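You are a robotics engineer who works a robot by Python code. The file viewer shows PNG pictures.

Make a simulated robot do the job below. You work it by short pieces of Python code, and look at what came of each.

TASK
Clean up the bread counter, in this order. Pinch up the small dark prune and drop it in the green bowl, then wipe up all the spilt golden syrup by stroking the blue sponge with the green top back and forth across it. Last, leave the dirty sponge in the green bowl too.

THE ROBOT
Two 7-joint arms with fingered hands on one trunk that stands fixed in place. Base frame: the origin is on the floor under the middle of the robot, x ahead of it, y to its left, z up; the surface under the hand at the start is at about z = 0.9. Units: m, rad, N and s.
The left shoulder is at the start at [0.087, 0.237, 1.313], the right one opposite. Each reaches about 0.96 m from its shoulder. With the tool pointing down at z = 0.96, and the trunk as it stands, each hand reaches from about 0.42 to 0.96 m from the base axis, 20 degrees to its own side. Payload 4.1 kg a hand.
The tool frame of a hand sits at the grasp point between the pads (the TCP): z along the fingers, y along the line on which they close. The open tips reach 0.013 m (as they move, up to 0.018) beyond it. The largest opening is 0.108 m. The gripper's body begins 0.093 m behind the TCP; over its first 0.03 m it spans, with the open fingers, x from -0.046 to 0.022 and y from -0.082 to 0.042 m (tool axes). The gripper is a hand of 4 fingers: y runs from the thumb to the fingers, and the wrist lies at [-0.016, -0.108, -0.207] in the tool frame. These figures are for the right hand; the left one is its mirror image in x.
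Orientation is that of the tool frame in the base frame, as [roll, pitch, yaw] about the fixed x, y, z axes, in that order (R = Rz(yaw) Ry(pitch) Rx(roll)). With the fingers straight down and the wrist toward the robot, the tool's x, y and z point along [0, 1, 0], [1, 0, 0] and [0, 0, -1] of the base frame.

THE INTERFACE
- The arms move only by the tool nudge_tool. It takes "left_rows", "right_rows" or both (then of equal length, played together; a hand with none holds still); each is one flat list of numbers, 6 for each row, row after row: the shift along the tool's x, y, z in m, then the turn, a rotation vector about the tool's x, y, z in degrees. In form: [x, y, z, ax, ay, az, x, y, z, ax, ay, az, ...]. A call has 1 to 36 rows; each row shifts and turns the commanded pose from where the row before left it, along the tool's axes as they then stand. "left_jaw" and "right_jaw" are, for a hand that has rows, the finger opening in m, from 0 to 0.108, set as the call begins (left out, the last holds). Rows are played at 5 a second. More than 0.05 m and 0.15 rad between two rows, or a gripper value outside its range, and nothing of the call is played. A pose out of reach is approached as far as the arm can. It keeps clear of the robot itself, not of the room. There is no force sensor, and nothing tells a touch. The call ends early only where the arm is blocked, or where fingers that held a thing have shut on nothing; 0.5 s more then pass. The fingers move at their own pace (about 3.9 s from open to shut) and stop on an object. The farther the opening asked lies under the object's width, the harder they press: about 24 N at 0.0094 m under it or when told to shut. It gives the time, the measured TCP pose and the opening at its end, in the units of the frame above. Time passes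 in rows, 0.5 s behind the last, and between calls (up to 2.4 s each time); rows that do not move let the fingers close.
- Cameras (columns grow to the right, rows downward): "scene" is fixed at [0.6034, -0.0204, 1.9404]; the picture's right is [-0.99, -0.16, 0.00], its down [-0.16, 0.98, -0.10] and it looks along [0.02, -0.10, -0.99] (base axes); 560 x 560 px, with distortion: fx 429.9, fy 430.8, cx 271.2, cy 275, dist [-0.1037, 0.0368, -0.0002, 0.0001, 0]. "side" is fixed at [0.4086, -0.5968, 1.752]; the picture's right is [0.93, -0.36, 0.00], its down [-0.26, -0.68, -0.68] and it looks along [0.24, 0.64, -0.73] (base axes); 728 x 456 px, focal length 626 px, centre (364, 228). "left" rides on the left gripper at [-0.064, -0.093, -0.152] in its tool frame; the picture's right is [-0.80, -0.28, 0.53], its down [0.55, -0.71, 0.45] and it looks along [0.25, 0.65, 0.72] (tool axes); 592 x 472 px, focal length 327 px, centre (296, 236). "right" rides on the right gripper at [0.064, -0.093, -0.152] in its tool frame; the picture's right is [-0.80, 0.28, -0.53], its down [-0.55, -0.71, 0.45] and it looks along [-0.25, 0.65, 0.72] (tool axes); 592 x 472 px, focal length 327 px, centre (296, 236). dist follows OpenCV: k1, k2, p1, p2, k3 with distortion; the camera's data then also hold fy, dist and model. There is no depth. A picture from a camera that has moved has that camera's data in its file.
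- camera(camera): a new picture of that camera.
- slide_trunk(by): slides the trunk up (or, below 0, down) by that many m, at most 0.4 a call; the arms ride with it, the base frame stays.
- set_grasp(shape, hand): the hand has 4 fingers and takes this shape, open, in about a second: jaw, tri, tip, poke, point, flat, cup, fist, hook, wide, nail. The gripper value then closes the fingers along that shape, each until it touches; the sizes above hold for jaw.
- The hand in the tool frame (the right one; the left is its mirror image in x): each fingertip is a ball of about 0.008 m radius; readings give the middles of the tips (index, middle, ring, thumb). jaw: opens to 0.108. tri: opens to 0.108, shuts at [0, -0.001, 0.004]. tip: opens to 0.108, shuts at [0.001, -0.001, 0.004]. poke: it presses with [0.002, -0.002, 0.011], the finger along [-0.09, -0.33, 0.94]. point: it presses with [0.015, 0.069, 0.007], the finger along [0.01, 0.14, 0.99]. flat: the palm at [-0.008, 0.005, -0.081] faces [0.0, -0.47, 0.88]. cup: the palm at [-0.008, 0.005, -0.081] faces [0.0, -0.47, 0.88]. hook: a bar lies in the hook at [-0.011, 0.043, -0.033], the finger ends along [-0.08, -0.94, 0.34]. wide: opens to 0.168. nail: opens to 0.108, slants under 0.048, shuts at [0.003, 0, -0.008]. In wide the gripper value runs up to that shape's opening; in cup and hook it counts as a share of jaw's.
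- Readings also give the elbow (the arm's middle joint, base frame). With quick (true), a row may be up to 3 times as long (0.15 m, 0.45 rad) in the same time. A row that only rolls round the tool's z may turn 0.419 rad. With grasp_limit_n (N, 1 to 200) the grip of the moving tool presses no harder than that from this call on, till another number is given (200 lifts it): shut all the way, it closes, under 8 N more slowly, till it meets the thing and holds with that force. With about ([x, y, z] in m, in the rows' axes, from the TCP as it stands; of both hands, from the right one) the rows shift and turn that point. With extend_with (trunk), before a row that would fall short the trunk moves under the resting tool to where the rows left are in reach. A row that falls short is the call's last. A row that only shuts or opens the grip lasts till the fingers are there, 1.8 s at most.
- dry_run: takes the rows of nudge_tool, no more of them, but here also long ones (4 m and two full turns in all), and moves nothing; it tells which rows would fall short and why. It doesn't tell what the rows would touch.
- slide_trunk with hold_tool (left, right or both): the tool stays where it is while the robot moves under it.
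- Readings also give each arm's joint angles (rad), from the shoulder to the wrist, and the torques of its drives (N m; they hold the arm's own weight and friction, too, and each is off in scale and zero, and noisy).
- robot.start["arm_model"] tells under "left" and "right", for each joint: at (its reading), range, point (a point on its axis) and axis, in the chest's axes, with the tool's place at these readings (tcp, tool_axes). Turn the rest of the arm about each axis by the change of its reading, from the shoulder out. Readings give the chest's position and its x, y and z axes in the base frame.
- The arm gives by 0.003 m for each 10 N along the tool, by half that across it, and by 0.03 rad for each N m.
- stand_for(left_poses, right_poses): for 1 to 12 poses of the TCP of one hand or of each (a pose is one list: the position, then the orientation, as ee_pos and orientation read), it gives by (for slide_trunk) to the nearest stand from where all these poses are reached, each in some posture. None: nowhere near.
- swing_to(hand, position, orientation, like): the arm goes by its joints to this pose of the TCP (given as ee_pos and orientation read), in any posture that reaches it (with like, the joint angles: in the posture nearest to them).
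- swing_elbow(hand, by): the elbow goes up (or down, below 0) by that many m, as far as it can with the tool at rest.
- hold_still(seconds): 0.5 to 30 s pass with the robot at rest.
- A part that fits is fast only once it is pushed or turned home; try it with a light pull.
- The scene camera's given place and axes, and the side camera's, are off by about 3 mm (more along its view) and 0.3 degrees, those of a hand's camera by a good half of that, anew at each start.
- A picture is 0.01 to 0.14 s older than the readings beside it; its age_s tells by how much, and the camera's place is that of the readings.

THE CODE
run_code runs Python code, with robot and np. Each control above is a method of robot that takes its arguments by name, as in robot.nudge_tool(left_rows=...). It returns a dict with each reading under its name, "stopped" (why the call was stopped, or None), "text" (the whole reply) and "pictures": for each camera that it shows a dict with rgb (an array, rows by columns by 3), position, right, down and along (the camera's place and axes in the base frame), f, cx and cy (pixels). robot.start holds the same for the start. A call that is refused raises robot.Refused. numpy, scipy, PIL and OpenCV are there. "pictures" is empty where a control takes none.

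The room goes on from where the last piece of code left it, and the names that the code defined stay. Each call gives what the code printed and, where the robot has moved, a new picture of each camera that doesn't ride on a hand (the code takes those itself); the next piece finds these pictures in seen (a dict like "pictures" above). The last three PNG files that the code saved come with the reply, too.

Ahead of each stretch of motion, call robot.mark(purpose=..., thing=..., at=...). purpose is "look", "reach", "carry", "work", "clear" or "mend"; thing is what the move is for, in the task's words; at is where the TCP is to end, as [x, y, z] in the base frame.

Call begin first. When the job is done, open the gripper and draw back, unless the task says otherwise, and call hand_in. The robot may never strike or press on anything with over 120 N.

Request:
begin()

```text
The code runs in /workdir/runs/start0.
time: 0.0
left_ee_pos: [0.6311, 0.2553, 1.1824]
left_orientation: [-3.139, 0.0, 1.573]
left_width: 0.1077
left_shape: jaw
left_fingertips: [[-0.0083, 0.0607, 0.0042], [0.0105, 0.0615, 0.0039], [0.0278, 0.0626, 0.0006], [0.0073, -0.0608, 0.002]]
left_joint angles: [0.92, 1.035, -0.585, 2.183, 0.944, -1.682, 1.07]
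left_joint torques: [14.84, 9.05, 11.37, -0.05, -1.13, 0.18, 0.04]
left_elbow: [0.3358, 0.5194, 1.2355]
right_ee_pos: [0.484, -0.2792, 1.1994]
right_orientation: [-3.141, 0.0, 1.571]
right_width: 0.1078
right_shape: jaw
right_fingertips: [[0.0092, 0.0617, 0.0036], [-0.0105, 0.0625, 0.0037], [-0.0286, 0.0623, 0.0002], [-0.0074, -0.0605, 0.002]]
right_joint angles: [0.768, 1.279, -0.192, 2.26, -1.899, 1.724, -2.218]
right_joint torques: [16.04, 12.66, 6.13, -1.57, 0.21, -0.48, 0.0]
right_elbow: [0.2578, -0.5792, 1.2744]
trunk travel left (down, up): [-0.812, 0.128]
chest position: [0.0055, -0.0007, 1.3037]
chest axes: [[1.0, 0.0002, -0.0037], [-0.0002, 1.0, 0.0003], [0.0037, -0.0003, 1.0]]
at 0 s; pictures: scene, side
```

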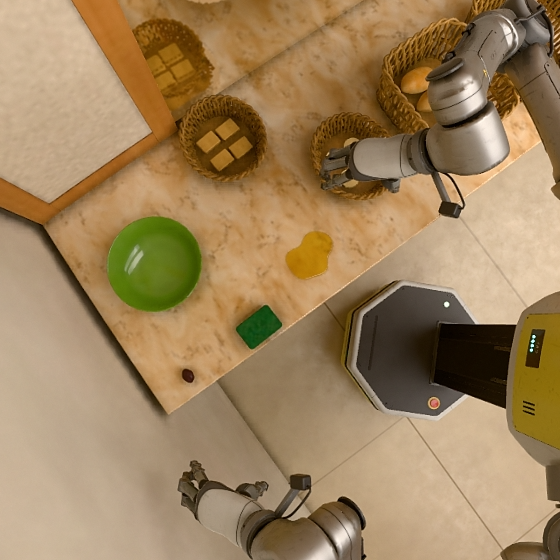

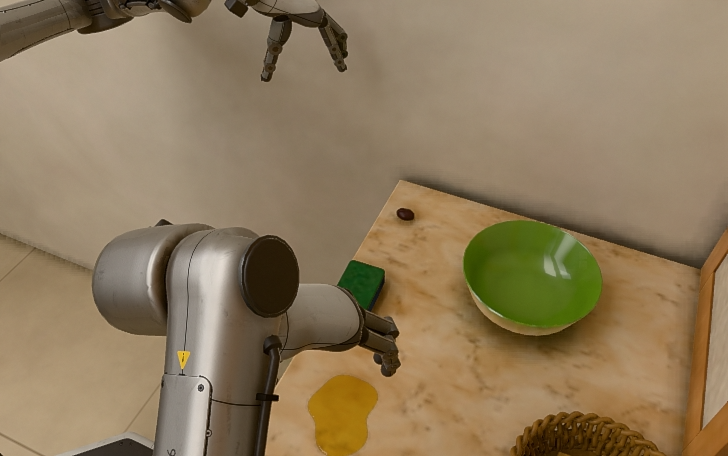

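```python
import cv2, json
from PIL import Image
print(robot.start.keys())
print(robot.start['arm_model'])
P={}
for c in ['scene','side','left','right']:
    r=robot.camera(camera=c)
    p=r['pictures'][c]; P[c]=p
    print(c,{k:v for k,v in p.items() if k!='rgb'})
def up(p,box,s,name):
    im=Image.fromarray(p['rgb']).crop(box); im=im.resize((im.width*s,im.height*s),Image.BICUBIC); im.save(name)
up(P['scene'],(90,190,370,430),4,'a.png')
Image.fromarray(np.vstack([P['left']['rgb'],P['right']['rgb']])).save('b.png')
up(P['side'],(280,160,630,456),3,'c.png')
```

```text
dict_keys(['stopped', 'text', 'time', 'left_ee_pos', 'left_orientation', 'left_width', 'left_shape', 'left_fingertips', 'left_joint angles', 'left_joint torques', 'left_elbow', 'right_ee_pos', 'right_orientation', 'right_width', 'right_shape', 'right_fingertips', 'right_joint angles', 'right_joint torques', 'right_elbow', 'trunk travel left (down, up)', 'chest position', 'chest axes', 'pictures', 'arm_model'])
{'left': {'at': [0.91996, 1.0355, -0.58416, 2.18376, 0.94475, -1.68215, 1.06919], 'range': [[-1.15192, 2.96706], [-0.40143, 2.56563], [-2.56563, 2.56563], [0.03491, 2.51327], [-2.86234, 2.86234], [-2.00713, 2.00713], [-3.00197, 3.00197]], 'point': [[0.0652, 0.166, 0.0005], [0.0825, 0.2371, 0.0087], [0.1503, 0.326, -0.0176], [0.3338, 0.5169, -0.0694], [0.3967, 0.4355, -0.0298], [0.5125, 0.2714, 0.0899], [0.5458, 0.2714, 0.0462]], 'axis': [[0.0011, -0.9554, -0.2952], [0.603, -0.2349, 0.7624], [-0.5907, -0.7737, 0.2289], [0.1147, -0.3613, -0.9254], [-0.3134, 0.8708, -0.3788], [-0.6967, -0.4819, -0.5313], [-0.6064, 0.0, 0.7952]], 'slides': [False, False, False, False, False, False, False], 'tcp': [0.6219, 0.2552, -0.1164], 'tool_axes': [[-0.001, 1.0, -0.0007], [1.0, 0.001, 0.0057], [0.0057, -0.0007, -1.0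]]}, 'right': {'at': [0.7676, 1.27968, -0.19181, 2.26038, -1.89979, 1.72386, -2.21901], 'range': [[-1.15192, 2.96706], [-0.40143, 2.56563], [-2.56563, 2.56563], [0.03491, 2.51327], [-2.86234, 2.86234], [-2.00713, 2.00713], [-3.00197, 3.00197]], 'point': [[0.0652, -0.1653, 0.0006], [0.0803, -0.2371, 0.0065], [0.1248, -0.3418, -0.0091], [0.2543, -0.5777, -0.0293], [0.3204, -0.5112, 0.0287], [0.3648, -0.295, 0.1056], [0.3982, -0.295, 0.0619]], 'axis': [[-0.0011, -0.9553, 0.2958], [-0.7171, -0.2054, -0.666], [0.3875, -0.9118, -0.136], [-0.432, -0.3099, 0.847], [0.3817, 0.788, 0.483], [-0.6337, 0.6036, -0.4838], [0.6068, -0.0001, -0.7949]], 'slides': [False, False, False, False, False, False, False], 'tcp': [0.4743, -0.2788, -0.1007], 'tool_axes': [[-0.0001, 1.0, -0.0002], [1.0, 0.0001, 0.0062], [0.0062, -0.0002, -1.0]]}}
scene {'position': array([ 0.6034, -0.0204,  1.9404]), 'right': array([-0.9866, -0.163 ,  0.    ]), 'down': array([-0.1622,  0.9816, -0.1006]), 'along': array([ 0.0164, -0.0992, -0.9949]), 'f': 429.9, 'cx': 271.2, 'cy': 275.0, 'fy': 430.8, 'dist': array([-1.037e-01,  3.680e-02, -2.000e-04,  1.000e-04,  0.000e+00]), 'model': 'radial', 'age_s': 0.05}
side {'position': array([ 0.4086, -0.5968,  1.752 ]), 'right': array([ 0.9345, -0.356 ,  0.    ]), 'down': array([-0.2603, -0.6834, -0.6821]), 'along': array([ 0.2428,  0.6374, -0.7313]), 'f': 626.4, 'cx': 364.0, 'cy': 228.0, 'age_s': 0.109}
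left {'position': array([0.5396, 0.1896, 1.335 ]), 'right': array([-0.283 , -0.799 , -0.5306]), 'down': array([-0.7079,  0.5473, -0.4465]), 'along': array([ 0.6472,  0.2492, -0.7204]), 'f': 327.3, 'cx': 296.0, 'cy': 236.0, 'age_s': 0.029}
right {'position': array([ 0.3901, -0.2138,  1.3528]), 'right': array([ 0.2832, -0.7983,  0.5314]), 'down': array([-0.7073, -0.5481, -0.4465]), 'along': array([ 0.6477, -0.2494, -0.7199]), 'f': 327.3, 'cx': 296.0, 'cy': 236.0, 'age_s': 0.04}
at 0 s; pictures: a.png, b.png, c.png
```

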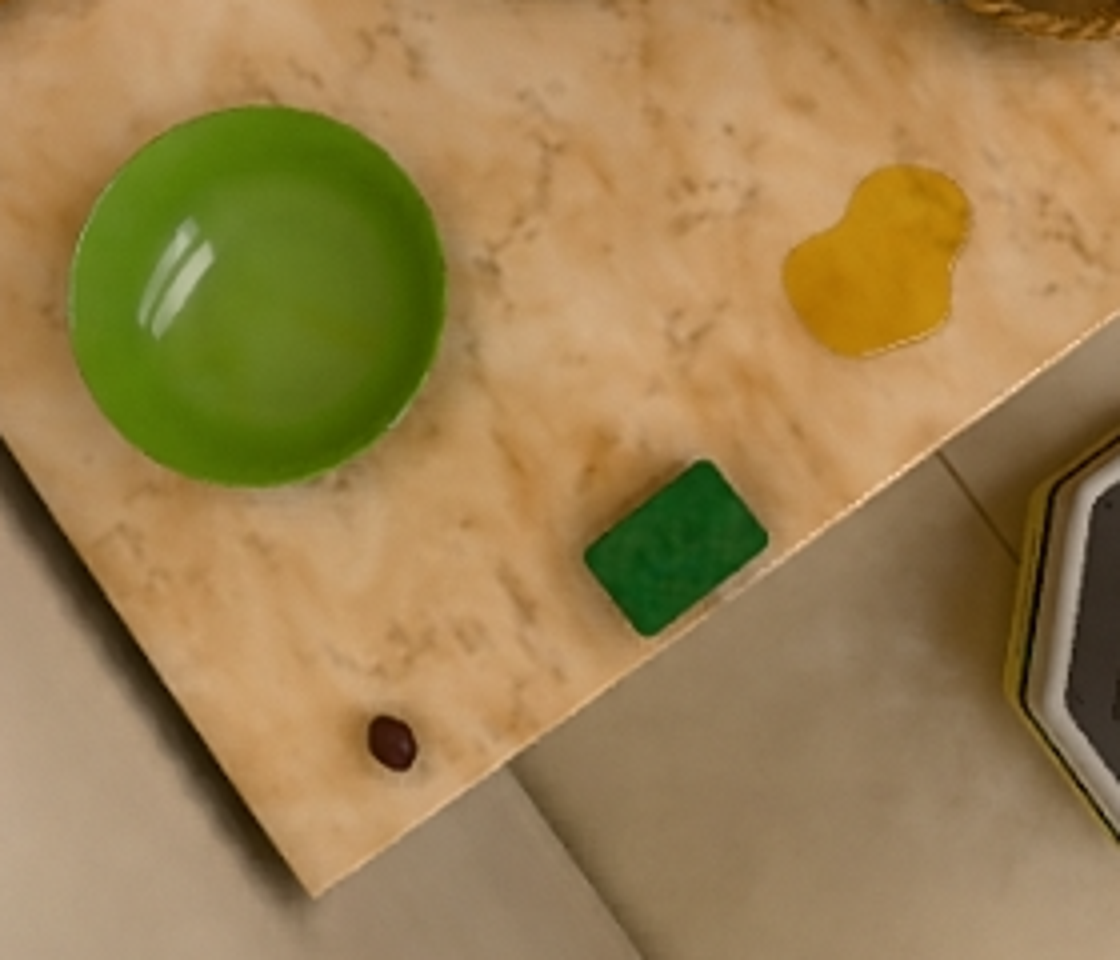

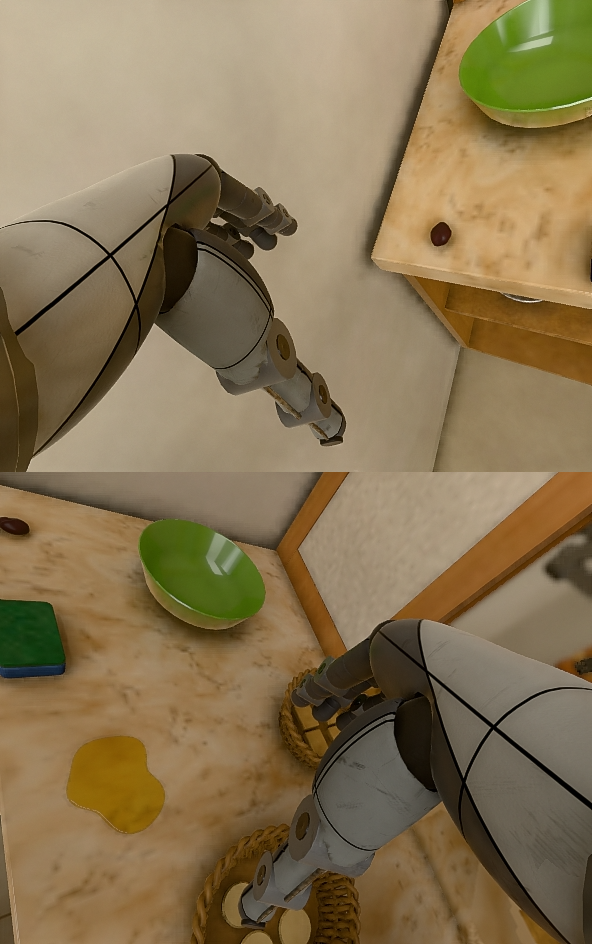

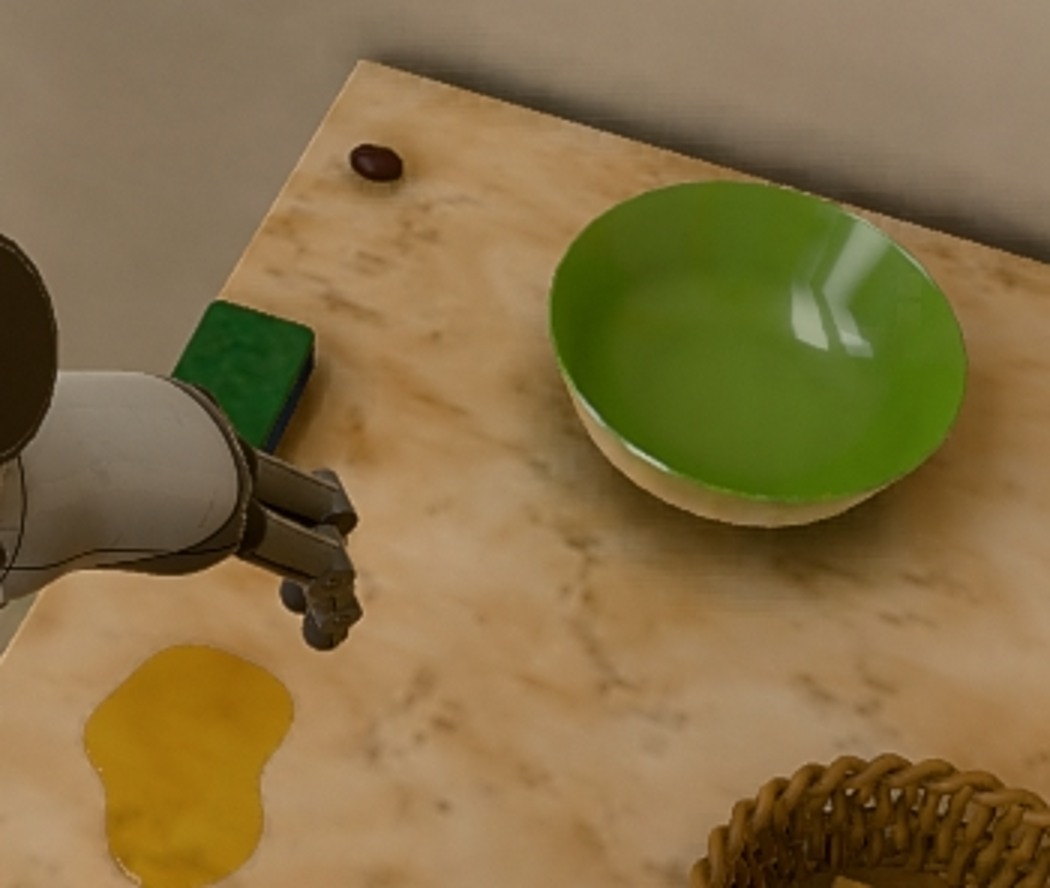

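```python
from scipy.spatial.transform import Rotation as Rot
from scipy.optimize import least_squares
def ray(p,u,v):
    if 'dist' in p:
        K=np.array([[p['f'],0,p['cx']],[0,p['fy'],p['cy']],[0,0,1]])
        x,y=cv2.undistortPoints(np.array([[[u,v]]],float),K,np.array(p['dist']))[0,0]
    else:
        x,y=(u-p['cx'])/p['f'],(v-p['cy'])/p['f']
    d=np.array(p['along'])+x*np.array(p['right'])+y*np.array(p['down'])
    return np.array(p['position']),d/np.linalg.norm(d)
def onz(p,u,v,z):
    o,d=ray(p,u,v); return o+d*(z-o[2])/d[2]
def proj(p,X):
    X=np.atleast_2d(X)-p['position']
    c=np.stack([X@p['right'],X@p['down'],X@p['along']],1)
    x,y=c[:,0]/c[:,2],c[:,1]/c[:,2]
    if 'dist' in p:
        k1,k2,p1,p2,k3=p['dist']; r2=x*x+y*y; k=1+k1*r2+k2*r2**2+k3*r2**3
        x,y=x*k+2*p1*x*y+p2*(r2+2*x*x), y*k+p1*(r2+2*y*y)+2*p2*x*y
    return np.stack([p['cx']+p['f']*x,p['cy']+p.get('fy',p['f'])*y],1)
def tri(obs):
    A=np.zeros((3,3));b=np.zeros(3);rs=[]
    for p,u,v in obs:
        o,d=ray(p,u,v);M=np.eye(3)-np.outer(d,d);A+=M;b+=M@o;rs.append((o,M))
    X=np.linalg.solve(A,b)
    return X,[round(float(np.linalg.norm(M@(X-o))),4) for o,M in rs]
np.set_printoptions(precision=4,suppress=True,linewidth=150)
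def blob(p,seed,fn):
    rgb=p['rgb'];hsv=cv2.cvtColor(rgb,cv2.COLOR_RGB2HSV)
    m=fn(rgb.astype(int),hsv.astype(int)).astype(np.uint8)
    n,l=cv2.connectedComponents(m)
    if l[seed[1],seed[0]]==0:
        ys,xs=np.nonzero(m); i=np.argmin((xs-seed[0])**2+(ys-seed[1])**2); seed=(xs[i],ys[i])
    mm=(l==l[seed[1],seed[0]]).astype(np.uint8)
    cs,_=cv2.findContours(mm,cv2.RETR_EXTERNAL,cv2.CHAIN_APPROX_NONE)
    c=max(cs,key=len); cv2.drawContours(mm,[c],-1,1,-1)
    ys,xs=np.nonzero(mm)
    return mm,c[:,0,:].astype(float),(xs.mean(),ys.mean())
dark=lambda r,h:h[...,2]<110
pr={}
for c,s in dict(scene=(188,375),side=(405,214),left=(441,234),right=(14,54)).items():
    pr[c]=blob(P[c],s,dark); print(c,pr[c][2],pr[c][0].sum(), cv2.fitEllipse(pr[c][1].astype(np.float32)))
for off in (0,.5):
  print(tri([(P[c],pr[c][2][0]+off,pr[c][2][1]+off) for c in pr]))
  print(tri([(P[c],pr[c][2][0]+off,pr[c][2][1]+off) for c in ['scene','side','left']]))
print('corner',tri([(P['scene'],90+316/4,190+897/4),(P['side'],280+361/3,160+60/3),(P['left'],372,259)]))
syr=lambda r,h:(h[...,1]>205)&(h[...,0]>=16)&(h[...,0]<28)
sy={}
for c,s in dict(scene=(310,255),side=(343,410),right=(115,310)).items():
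    sy[c]=blob(P[c],s,syr); print(c,sy[c][2],sy[c][0].sum())
print(tri([(P[c],sy[c][2][0]+.5,sy[c][2][1]+.5) for c in sy]))
up(P['right'],(0,20,280,380),3,'a.png')
up(P['left'],(352,0,592,330),3,'b.png')
up(P['scene'],(225,290,295,360),12,'c.png')
```

```text
scene (np.float64(187.54135338345864), np.float64(375.3157894736842)) 133 ((187.5287322998047, 375.3235168457031), (10.497427940368652, 14.079644203186035), 149.09046936035156)
side (np.float64(405.3802083333333), np.float64(214.39583333333334)) 192 ((405.4006042480469, 214.42047119140625), (11.791179656982422, 18.633350372314453), 111.40570831298828)
left (np.float64(440.3474801061008), np.float64(233.9867374005305)) 377 ((440.3841552734375, 233.94354248046875), (18.797269821166992, 23.72736930847168), 22.052391052246094)
right (np.float64(14.021428571428572), np.float64(56.105357142857144)) 560 ((13.7752046585083, 56.06298065185547), (20.230548858642578, 33.835636138916016), 108.821533203125)
(array([0.7759, 0.1443, 0.9047]), [0.0029, 0.0021, 0.0032, 0.0038])
(array([0.7757, 0.1436, 0.9088]), [0.0026, 0.0019, 0.0017])
(array([0.7759, 0.1443, 0.9036]), [0.003, 0.0014, 0.0033, 0.0033])
(array([0.7755, 0.1438, 0.9074]), [0.0028, 0.001, 0.0022])
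corner (array([0.8063, 0.2432, 0.8992]), [0.0028, 0.0003, 0.0031])
scene (np.float64(309.699863574352), np.float64(255.3656207366985)) 1466
side (np.float64(341.97374400403936), np.float64(414.0297904569553)) 3961
right (np.float64(116.02477580179358), np.float64(310.51557987536097)) 6579
(array([ 0.531 , -0.1868,  0.8887]), [0.0026, 0.0021, 0.0032])
at 0 s; pictures: a.png, b.png, c.png
```

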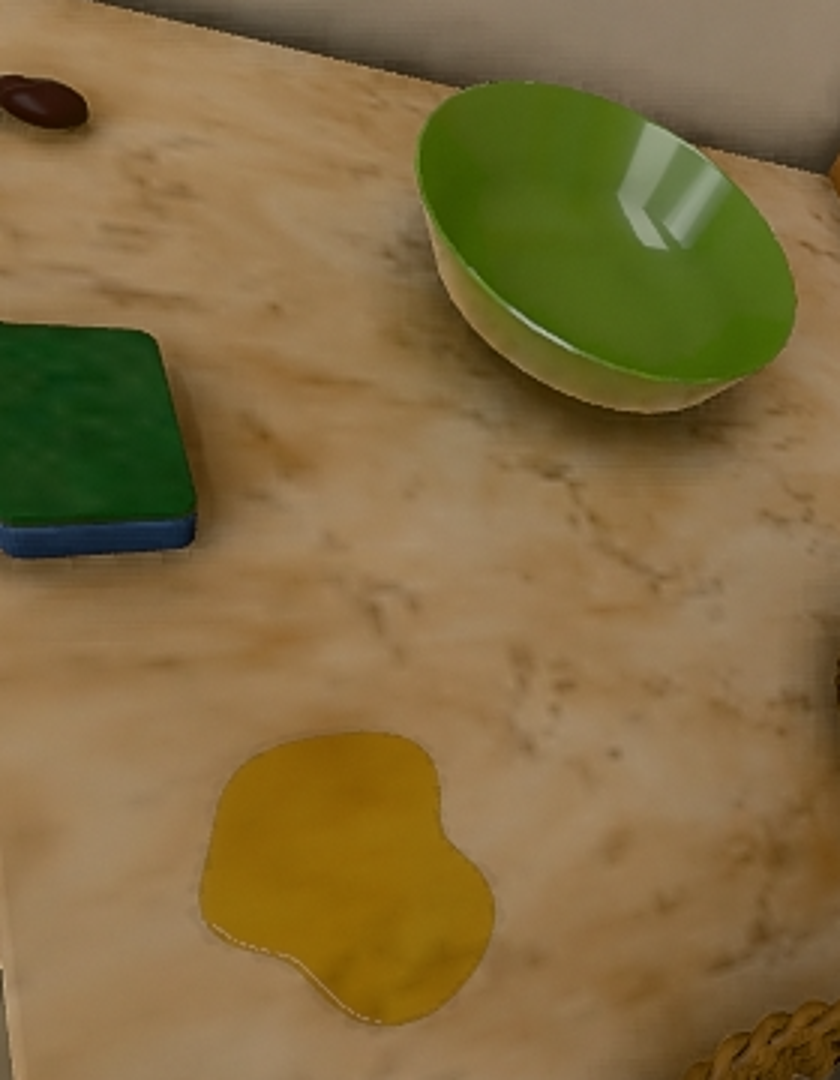

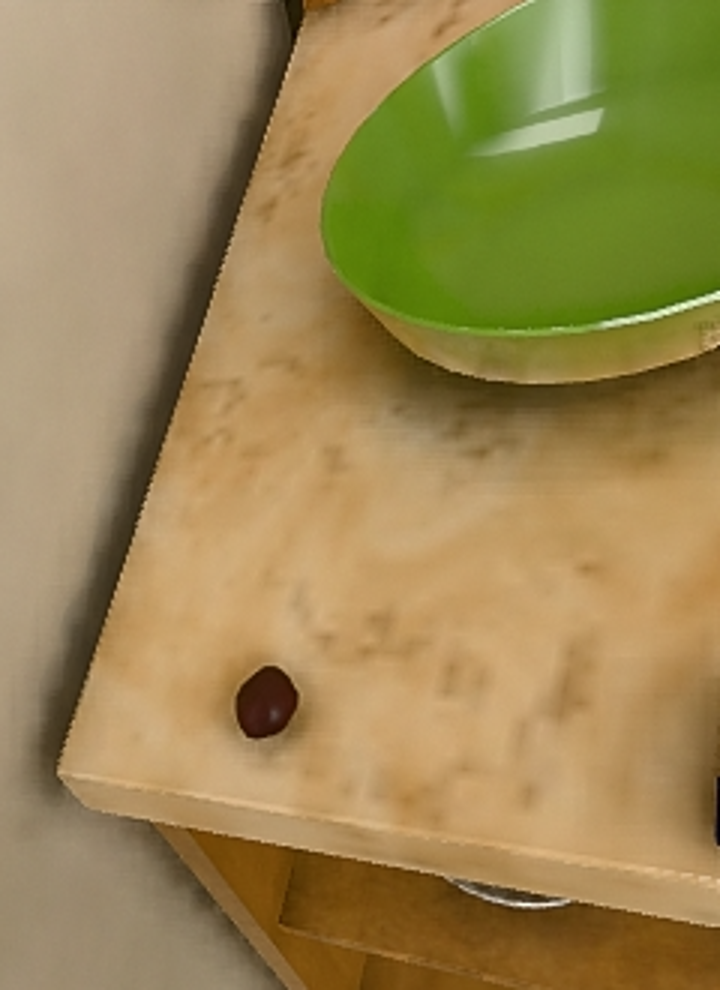

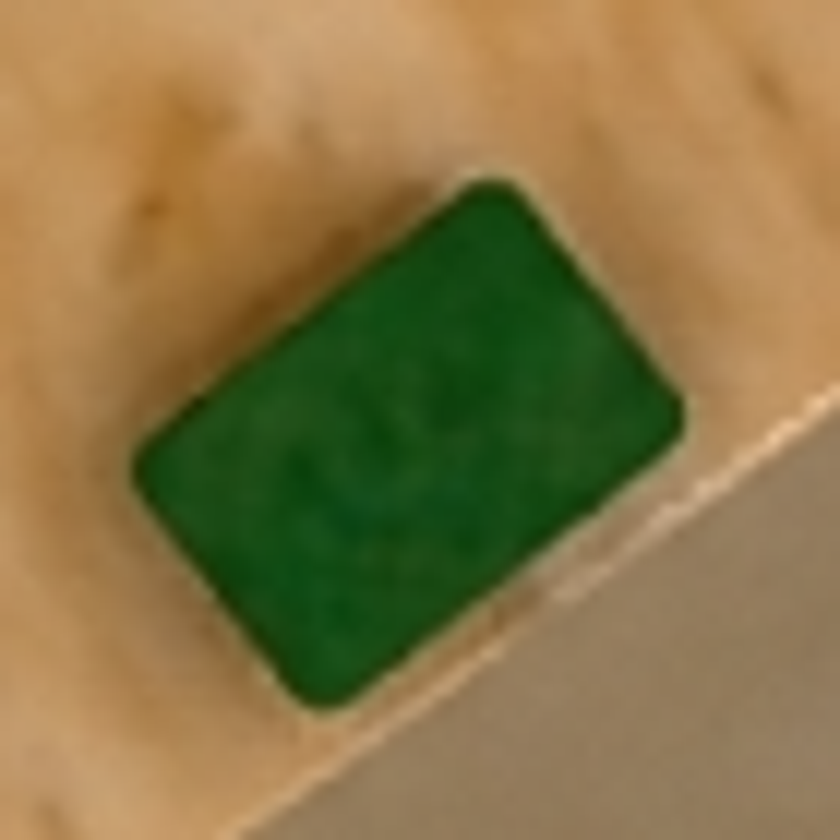

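```python
def ortho(p,z,x0=0.35,x1=1.15,y0=-0.45,y1=0.35,res=0.001):
    # picture: up=+x, left=+y
    xs=np.arange(x1,x0,-res); ys=np.arange(y1,y0,-res)
    Y,X=np.meshgrid(ys,xs)
    pts=np.stack([X.ravel(),Y.ravel(),np.full(X.size,z)],1)
    uv=proj(p,pts)-0.5
    dep=(pts-p['position'])@p['along']; uv[dep<0.02]=-100
    return cv2.remap(p['rgb'],uv[:,0].reshape(X.shape).astype(np.float32),uv[:,1].reshape(X.shape).astype(np.float32),cv2.INTER_CUBIC)
def grid(im,x0=0.35,x1=1.15,y0=-0.45,y1=0.35,res=0.001,step=0.05):
    im=im.copy()
    for x in np.arange(np.ceil(x0/step)*step,x1,step):
        r=int(round((x1-x)/res)); cv2.line(im,(0,r),(im.shape[1],r),(255,255,255),1); cv2.putText(im,'%.2f'%x,(2,r-2),0,0.4,(0,0,255),1)
    for y in np.arange(np.ceil(y0/step)*step,y1,step):
        c=int(round((y1-y)/res)); cv2.line(im,(c,0),(c,im.shape[0]),(255,255,255),1); cv2.putText(im,'%.2f'%y,(c+2,12),0,0.4,(0,0,255),1)
    return im
Image.fromarray(grid(ortho(P['scene'],0.9))).save('a.png')
Image.fromarray(np.vstack([np.hstack([ortho(P[c],0.9,res=0.0012) for c in cs]) for cs in (['scene','side'],['left','right'])])).save('b.png')
for z in (0.89,0.895,0.9,0.905):
    print(z)
    for c in sy:
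        W=np.array([onz(P[c],u+.5,v+.5,z) for u,v in sy[c][1]])[:,:2].astype(np.float32)
        M=cv2.moments(W*1000); print('  ',c,M['m10']/M['m00'],M['m01']/M['m00'],M['m00'])
# bowl rim
grn=lambda r,h:(h[...,0]>30)&(h[...,0]<60)&(h[...,1]>100)
bw={c:blob(P[c],s,grn) for c,s in dict(scene=(160,265),side=(520,280),right=(200,110),left=(520,70)).items()}
def res_(q,cams):
    out=[]
    for c in cams:
        C=bw[c][1]; h,w=P[c]['rgb'].shape[:2]
        C=C[(C[:,0]>2)&(C[:,0]<w-3)&(C[:,1]>2)][::4]
        W=np.array([onz(P[c],u+.5,v+.5,q[2]) for u,v in C])
        out+=list(np.hypot(W[:,0]-q[0],W[:,1]-q[1])-q[3])
    return out
for cams in (['scene','side'],['scene','side','left','right']):
    s=least_squares(res_,[0.88,-0.1,0.96,0.1],args=(cams,),loss='soft_l1',f_scale=0.002); print('bowl',s.x,np.std(s.fun))
spf=lambda r,h:(h[...,0]>45)&(h[...,0]<85)&(h[...,1]>100)
sp={c:blob(P[c],s,spf) for c,s in dict(scene=(258,326),side=(365,280),right=(30,160)).items()}
for z in (0.92,0.93,0.94):
    W=np.array([onz(P['scene'],u+.5,v+.5,z) for u,v in sp['scene'][1]])[:,:2].astype(np.float32)
    print(z,cv2.minAreaRect(W*1000))
print(tri([(P['scene'],225+131/12,290+468/12),(P['side'],280+313/3,160+328/3),(P['right'],154/3,20+333/3)]))
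X,e=tri([(P['scene'],225+495/12,290+177/12),(P['right'],195/3,20+512/3)]);print(X,e)
for dz in (0,0.02,0.025,0.03,0.035): print(dz,(proj(P['right'],X-[0,0,dz])-[0,20])*3)
for c in pr:
    W=np.array([onz(P[c],u+.5,v+.5,0.909) for u,v in pr[c][1]])[:,:2].astype(np.float32)
    print(c,cv2.fitEllipse(W*1000))
```

```text
0.89
   scene 533.3098704398141 -187.9283749074242 8627.37127268361
   side 532.7487831398237 -182.38486627222798 8977.55042312271
   right 530.8613094414836 -188.6443121281782 9406.295016701566
0.895
   scene 533.6435042876848 -187.13092023915783 8545.432798860129
   side 532.0286608826773 -184.78866655672567 8873.705114322016
   right 529.3405535869072 -188.91609038937582 9204.145686155185
0.9
   scene 533.9771426418621 -186.33347270462477 8463.886045399122
   side 531.3085396003421 -187.19246664193054 8770.463502728147
   right 527.8197945496192 -189.1878681634832 9004.191931903362
0.905
   scene 534.3107731415229 -185.53602347549187 8382.728517753538
   side 530.588418484316 -189.59626422036226 8667.825415318366
   right 526.2990372430468 -189.45964650788758 8806.433929940918
bowl [ 0.8869 -0.0983  0.9703  0.1082] 0.016242701190588432
bowl [ 0.8852 -0.0992  0.9712  0.1076] 0.02731642914339715
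0.92 ((628.4306030273438, 4.3366241455078125), (92.3371353149414, 62.295555114746094), 46.780941009521484)
0.93 ((628.185302734375, 4.094154357910156), (91.43221282958984, 61.685054779052734), 46.781089782714844)
0.94 ((627.9400024414062, 3.8517799377441406), (90.52728271484375, 61.07449722290039), 46.78103256225586)
(array([0.6803, 0.0171, 0.9279]), [0.0007, 0.0021, 0.0023])
[ 0.62   -0.0501  0.9182] [0.0005, 0.0005]
0 [[196.404  512.0843]]
0.02 [[195.3059 536.72  ]]
0.025 [[195.0427 542.6264]]
0.03 [[194.7837 548.4367]]
0.035 [[194.5289 554.1533]]
scene ((776.3433227539062, 146.2565155029297), (25.020549774169922, 33.34150695800781), 42.43202209472656)
side ((773.94287109375, 141.50308227539062), (28.694448471069336, 37.609893798828125), 21.893712997436523)
left ((774.6890258789062, 141.74400329589844), (24.689401626586914, 35.366493225097656), 50.7960090637207)
right ((767.4183959960938, 137.42572021484375), (36.08600616455078, 43.015872955322266), 125.20743560791016)
at 0 s; pictures: a.png, b.png
```

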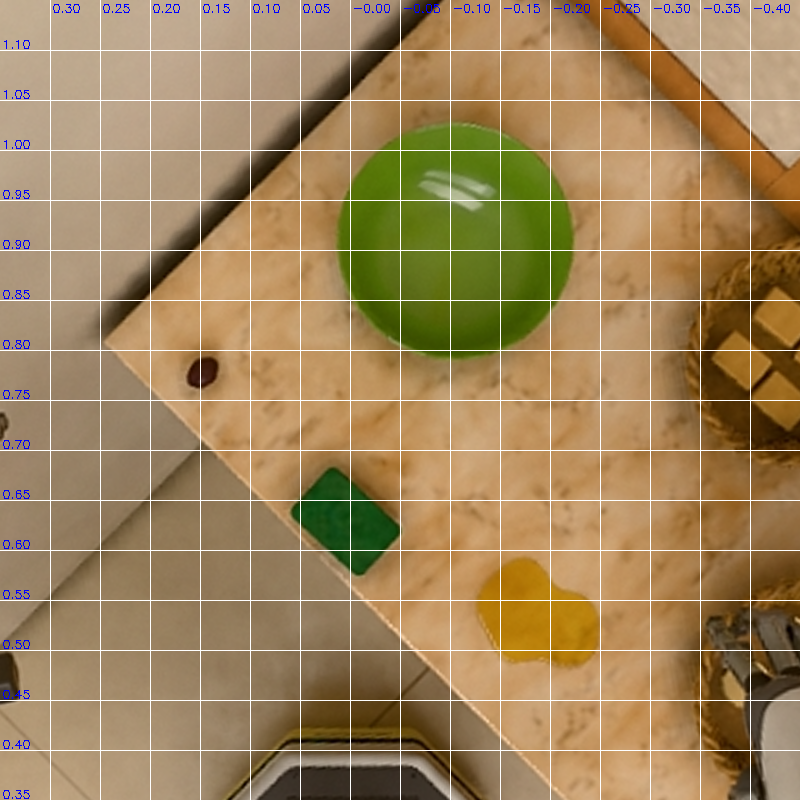

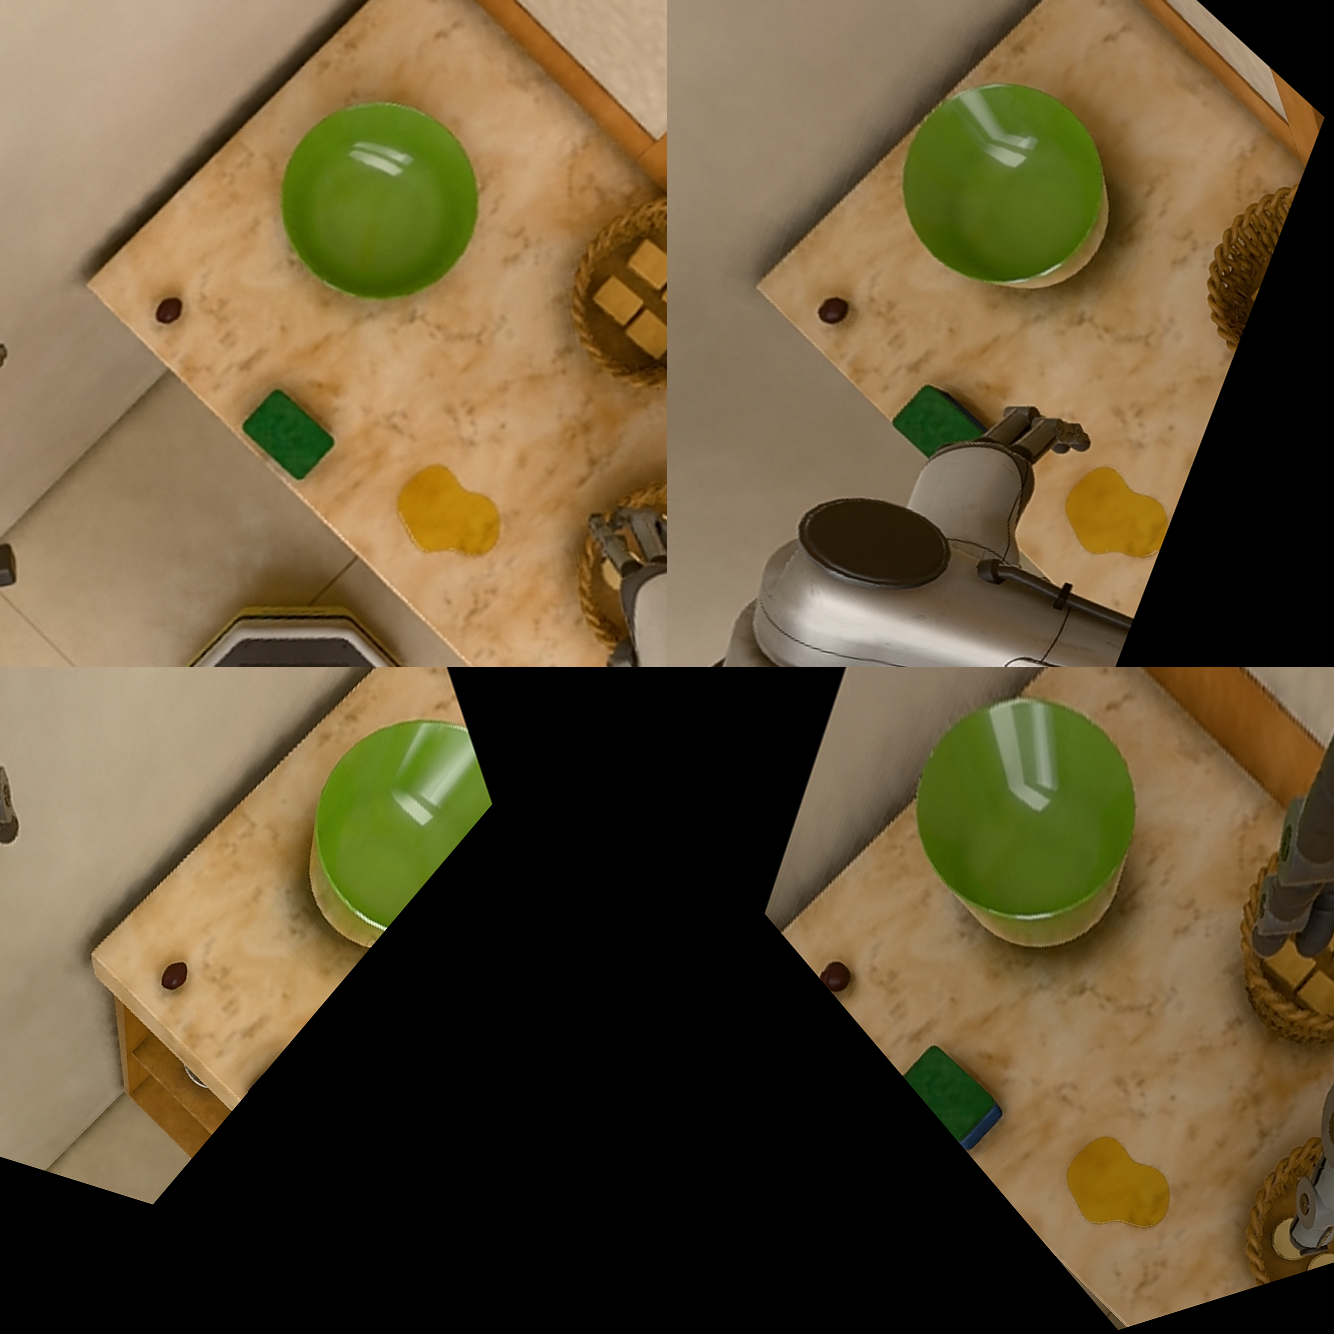

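```python
from scipy.interpolate import PchipInterpolator, CubicSpline
def Rdown(deg,tilt=0):
    # tool y heads deg from base x; tilt>0 leans the fingers forward
    R=Rot.from_euler('xyz',[np.pi,0,np.pi/2+np.radians(deg)])
    return R*Rot.from_rotvec([-np.radians(tilt),0,0])
S=robot.start
cmd={h:(np.array(S[h+'_ee_pos']),Rot.from_euler('xyz',S[h+'_orientation'])) for h in ('left','right')}
def to_rows(start,poses):
    p,R=start; rows=[]
    for q,Q in poses:
        rows+=list(R.inv().apply(np.array(q)-p))+list(np.degrees((R.inv()*Q).as_rotvec())); p,R=np.array(q),Q
    return [float(x) for x in rows]
def dry(h,poses,start=None):
    try:
        r=robot.dry_run(**{h+'_rows':to_rows(start or cmd[h],poses)}); print(h,r['text'])
    except robot.Refused as e: print('refused',e)
print(Rdown(0,20).as_matrix())
for h in ('left','right'):
    print('--- prune')
    dry(h,[([0.775,0.143,1.0],Rdown(45)),([0.775,0.143,0.915],Rdown(45)),([0.775,0.143,1.02],Rdown(40)),([0.865,-0.085,1.02],Rdown(-15 if h=='left' else 10)),([0.865,-0.085,0.95],Rdown(-15 if h=='left' else 10))])
    print('--- sponge')
    a=-43 if h=='left' else -15
    dry(h,[([0.628,0.003,1.02],Rdown(-43)),([0.628,0.003,0.92],Rdown(-43)),([0.55,-0.10,0.92],Rdown(a)),([0.51,-0.26,0.92],Rdown(a)),([0.87,-0.09,1.03],Rdown(-20 if h=='left' else 10)),([0.87,-0.09,0.95],Rdown(-20 if h=='left' else 10))])
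```

```text
[[ 0.      0.9397  0.342 ]
 [ 1.     -0.     -0.    ]
 [-0.      0.342  -0.9397]]
--- prune
left left hand would fall short: row 4, 5 (row 4: the arm is stretched; short by 0.007 m and 0.035 rad; the last pose is in reach with the trunk moved by -0.1 m; with extend_with the robot looks for a place from which the rows are in reach)
left fingertips at the last pose, as now bent (base frame): [[0.92, -0.11, 0.949], [0.925, -0.092, 0.949], [0.93, -0.075, 0.953], [0.806, -0.063, 0.95]]
--- sponge
left left hand would fall short: row 5, 6 (row 5: the arm is stretched; short by 0.015 m and 0.017 rad; no clear posture reaches the last pose from here; with extend_with the robot looks for a place from which the rows are in reach)
left fingertips at the last pose, as now bent (base frame): [[0.922, -0.12, 0.949], [0.929, -0.102, 0.949], [0.936, -0.086, 0.953], [0.813, -0.063, 0.95]]
--- prune
right right hand would fall short: row 1, 2, 3, 4 (row 1: joint 7 at its end (1 is at the shoulder); short by 0.052 m and 0.07 rad; another posture of the arm reaches the last pose; with extend_with the robot looks for a place from which the rows are in reach)
right fingertips at the last pose, as now bent (base frame): [[0.921, -0.066, 0.948], [0.926, -0.084, 0.948], [0.929, -0.102, 0.952], [0.804, -0.103, 0.95]]
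--- sponge
right every row is in reach
right fingertips at the last pose, as now bent (base frame): [[0.926, -0.071, 0.948], [0.931, -0.089, 0.948], [0.934, -0.107, 0.952], [0.809, -0.107, 0.95]]
at 0 s; pictures: scene, side
```

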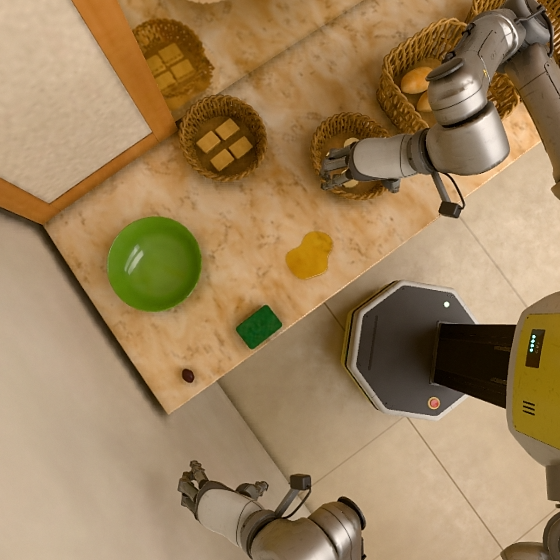

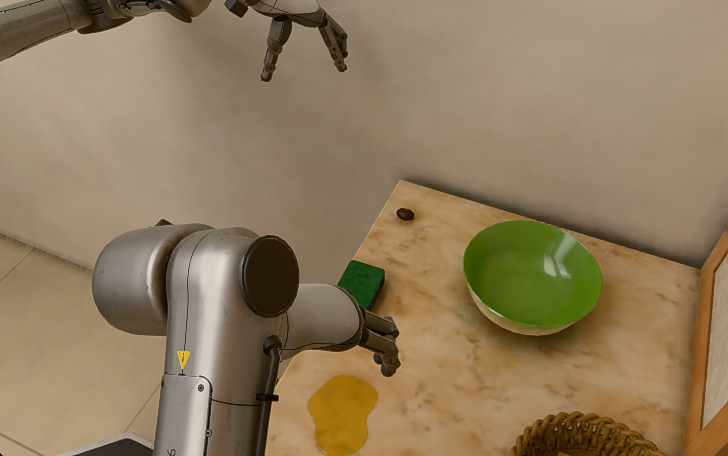

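```python
n=np.array([0.69,0.724,0])
for uv in [(218,380),(290,485)]: X=onz(P['scene'],*uv,0); print('wall foot',X,X@n)
for uv in [(461,347),(433,470)]: X=onz(P['left'],*uv,0); print('wall foot',X,X@n)
def hp(im):
    g=np.log(im[...,1].astype(np.float32)+im[...,2]+10); return cv2.GaussianBlur(g,(0,0),1.5)-cv2.GaussianBlur(g,(0,0),9)
def counter_mask(im):
    h=cv2.cvtColor(im,cv2.COLOR_RGB2HSV).astype(int)
    return (h[...,0]>8)&(h[...,0]<26)&(h[...,1]>80)&(h[...,2]>70)
def matches(ref,others,z=0.897,half=25,srch=12,thr=0.6):
    oi=ortho(ref,z);A=hp(oi);mA=counter_mask(oi);out={}
    for k,p in others.items():
        oj=ortho(p,z);B=hp(oj);mB=counter_mask(oj)
        for r in range(50,750,25):
            for c in range(50,750,25):
                if mA[r-half:r+half,c-half:c+half].mean()<0.995 or mB[r-half-5:r+half+5,c-half-5:c+half+5].mean()<0.995: continue
                if 0.35-c*.001<-0.30: continue
                m=cv2.matchTemplate(B[r-half-srch:r+half+srch+1,c-half-srch:c+half+srch+1],A[r-half:r+half+1,c-half:c+half+1],cv2.TM_CCOEFF_NORMED)
                i,j=np.unravel_index(m.argmax(),m.shape)
                if m.max()<thr or min(i,j)==0 or max(i,j)==2*srch: continue
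                di=0.5*(m[i-1,j]-m[i+1,j])/(m[i-1,j]-2*m[i,j]+m[i+1,j]); dj=0.5*(m[i,j-1]-m[i,j+1])/(m[i,j-1]-2*m[i,j]+m[i,j+1])
                X0=np.array([1.15-r*.001,0.35-c*.001,z]); X1=X0-[(i+di-srch)*.001,(j+dj-srch)*.001,0]
                out.setdefault(k,[]).append((proj(ref,X0)[0],proj(p,X1)[0]))
    return out
def adj(p,q):
    p=dict(p);M=np.stack([p['right'],p['down'],p['along']],1)
    p['position']=p['position']+M@q[:3]; M=M@Rot.from_rotvec(q[3:]).as_matrix()
    p['right'],p['down'],p['along']=M.T; return p
def onzs(p,uv,z):
    uv=np.array(uv,float)
    if 'dist' in p:
        K=np.array([[p['f'],0,p['cx']],[0,p['fy'],p['cy']],[0,0,1]]); xy=cv2.undistortPoints(uv[:,None,:],K,np.array(p['dist']))[:,0]
    else: xy=(uv-[p['cx'],p['cy']])/p['f']
    d=p['along']+xy[:,:1]*p['right']+xy[:,1:]*p['down']
    return p['position']+d*((z-p['position'][2])/d[:,2:])
CAM=['scene','side','left','right']
def bundle(pics):
    M=matches(P['scene'],pics); print({k:len(v) for k,v in M.items()})
    def f(x):
        Q={c:x[1+6*i:7+6*i] for i,c in enumerate(CAM)};out=[]
        for k,v in M.items():
            a=onzs(adj(P['scene'],Q['scene']),[m[0] for m in v],x[0]); b=onzs(adj(pics[k],Q[k.split('_')[0]]),[m[1] for m in v],x[0])
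            out+=list(((a-b)[:,:2]/0.001).ravel())
        for c in CAM:
            s=1 if c in('scene','side') else .6
            out+=list(Q[c]/(s*np.array([.002,.002,.004,.004,.004,.004])))
        return np.array(out)
    s=least_squares(f,np.r_[0.897,np.zeros(24)],loss='soft_l1',x_scale=0.003)
    cov=np.linalg.inv(s.jac.T@s.jac); print('z',s.x[0],'+-',cov[0,0]**.5,'rms',s.fun[:-24].std())
    return s.x[0],{c:s.x[1+6*i:7+6*i] for i,c in enumerate(CAM)}
pics={c:P[c] for c in CAM[1:]}
Z,Q=bundle(pics);print(Q)
A={c:adj(P[c],Q[c]) for c in CAM}
print(tri([(A[c],pr[c][2][0]+.5,pr[c][2][1]+.5) for c in ['scene','side','left']]))
dry('left',[([0.775,0.143,1.0],Rdown(45)),([0.775,0.143,0.915],Rdown(45)),([0.78,0.12,1.02],Rdown(40)),([0.885,-0.085,1.02],Rdown(-15,18)),([0.90,-0.10,0.95],Rdown(-20,20))])
```

```text
wall foot [0.793  0.2884 0.    ] 0.7559573059309138
wall foot [0.4014 0.6921 0.    ] 0.7780783539531125
wall foot [0.8495 0.2271 0.    ] 0.7505709079291778
wall foot [0.5636 0.5134 0.    ] 0.7605665524160735
{'side': 133, 'left': 32, 'right': 172}
z 0.900320957050277 +- 0.003242518599590686 rms 1.0480758819981184
{'scene': array([ 0.0006, -0.0005,  0.0057,  0.0025,  0.003 ,  0.0019]), 'side': array([-0.0001,  0.0003,  0.0009, -0.002 ,  0.0002, -0.0002]), 'left': array([-0.0002,  0.0008, -0.0058,  0.0005,  0.0001,  0.0017]), 'right': array([ 0.0005, -0.0009,  0.0048,  0.0012, -0.0023,  0.001 ])}
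(array([0.7734, 0.1406, 0.9064]), [0.0006, 0.0003, 0.0003])
left left hand would fall short: row 5 (row 5: the arm is stretched; short by 0.011 m and 0.017 rad; the last pose is in reach with the trunk moved by -0.05 m; with extend_with the robot looks for a place from which the rows are in reach)
left fingertips at the last pose, as now bent (base frame): [[0.95, -0.129, 0.97], [0.957, -0.112, 0.97], [0.962, -0.095, 0.974], [0.847, -0.075, 0.93]]
at 0 s; pictures: scene, side
```

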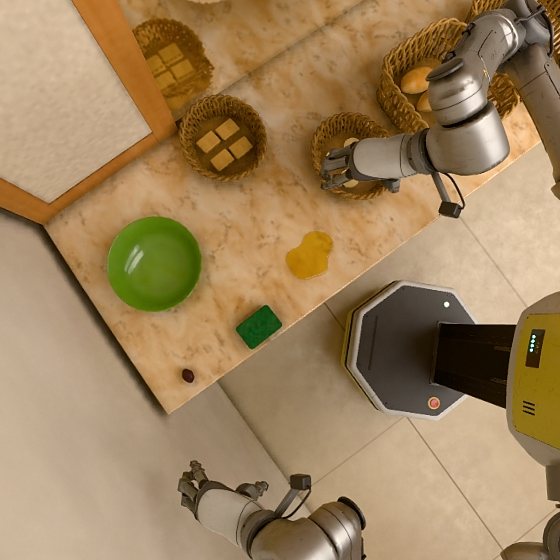

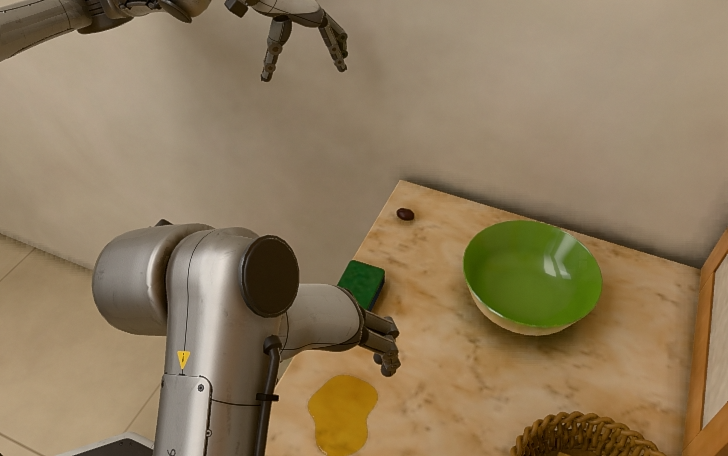

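```python
def path(start,wps,step=0.04,rstep=0.12,ramp=2.5):
    p0,R0=start
    V=np.array([np.r_[p0,0,0,0]]+[np.r_[np.array(q,float),(R0.inv()*Q_).as_rotvec()] for q,Q_ in wps])
    ln=lambda D:np.maximum(np.linalg.norm(D[:,:3],axis=1)/step,np.linalg.norm(D[:,3:],axis=1)/rstep)
    s=np.r_[0,np.cumsum(ln(np.diff(V,axis=0))+1e-6)]
    f=PchipInterpolator(s,V,axis=0); ss=np.linspace(0,s[-1],1000); D=f(ss)
    L=np.r_[0,np.cumsum(ln(np.diff(D,axis=0)))]
    N=1
    while True:
        k=np.arange(N)+.5; w=np.minimum(1,np.minimum((k+.3)/ramp,(N-k+.1)/ramp))
        if w.sum()>=L[-1]: break
        N+=1
    t=np.cumsum(w)/w.sum()*L[-1]
    return [(v[:3],R0*Rot.from_rotvec(v[3:])) for v in f(np.interp(t,L,ss))]
LOG=[]
def show(r,hs):
    print('t',r['time'],'stopped',r['stopped'])
    for h in hs:
        for k in ('ee_pos','orientation','width','fingertips','joint angles','joint torques','elbow'): print(' ',h,k,r[h+'_'+k])
        print('  cmd',cmd[h][0],cmd[h][1].as_euler('xyz'))
    if r['stopped']: print(r['text'])
def play(left=None,right=None,**kw):
    ps={h:list(v) for h,v in (('left',left),('right',right)) if v is not None}
    N=max(len(v) for v in ps.values())
    for h,v in ps.items():
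        v+= [v[-1]]*(N-len(v)); kw[h+'_rows']=to_rows(cmd[h],v)
    r=robot.nudge_tool(**kw); LOG.append(r)
    for h,v in ps.items():
        cmd[h]=(np.array(v[-1][0]),v[-1][1]) if not r['stopped'] else (np.array(r[h+'_ee_pos']),Rot.from_euler('xyz',r[h+'_orientation']))
    show(r,ps); return r
def cam(c): return robot.camera(camera=c)['pictures'][c]
robot.mark(purpose='reach',thing='small dark prune',at=[0.7735,0.141,0.917])
r=robot.set_grasp(shape='tip',hand='left'); show(r,['left'])
pp=path(cmd['left'],[([0.745,0.158,1.06],Rdown(34)),([0.7735,0.141,0.975],Rdown(45))])
print(len(pp))
r=play(left=pp,left_jaw=0.05)
L1=cam('left'); up(L1,(0,0,592,472),2,'a.png')
print(proj(L1,[0.7734,0.1406,0.908]))
```

```text
t 0.9 stopped None
  left ee_pos [0.629, 0.2537, 1.1833]
  left orientation [-3.139, 0.0, 1.573]
  left width 0.1038
  left fingertips [[-0.0015, 0.0603, 0.0039], [0.0101, -0.0042, -0.046], [0.0279, -0.0076, -0.0587], [0.0073, -0.0608, 0.002]]
  left joint angles [0.922, 1.035, -0.585, 2.185, 0.946, -1.684, 1.07]
  left joint torques [15.53, 9.13, 10.98, -0.19, -1.11, 0.25, 0.03]
  left elbow [0.3396, 0.5187, 1.2316]
  cmd [0.6311 0.2553 1.1824] [-3.139  0.     1.573]
10
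t 3.9 stopped None
  left ee_pos [0.7712, 0.1386, 0.9782]
  left orientation [3.138, -0.003, 2.354]
  left width 0.0503
  left fingertips [[0.0007, 0.0331, 0.0045], [0.0103, -0.0039, -0.0514], [0.027, -0.008, -0.0588], [0.0032, -0.033, 0.0029]]
  left joint angles [1.042, 0.41, -0.993, 1.321, 0.433, -1.723, 1.7]
  left joint torques [19.37, 5.4, 9.69, 2.72, -1.19, -0.3, 0.03]
  left elbow [0.4273, 0.3039, 1.1493]
  cmd [0.7735 0.141  0.975 ] [-3.1416  0.      2.3562]
[[353.1092 329.7384]]
at 4 s; pictures: scene, side, a.png
```

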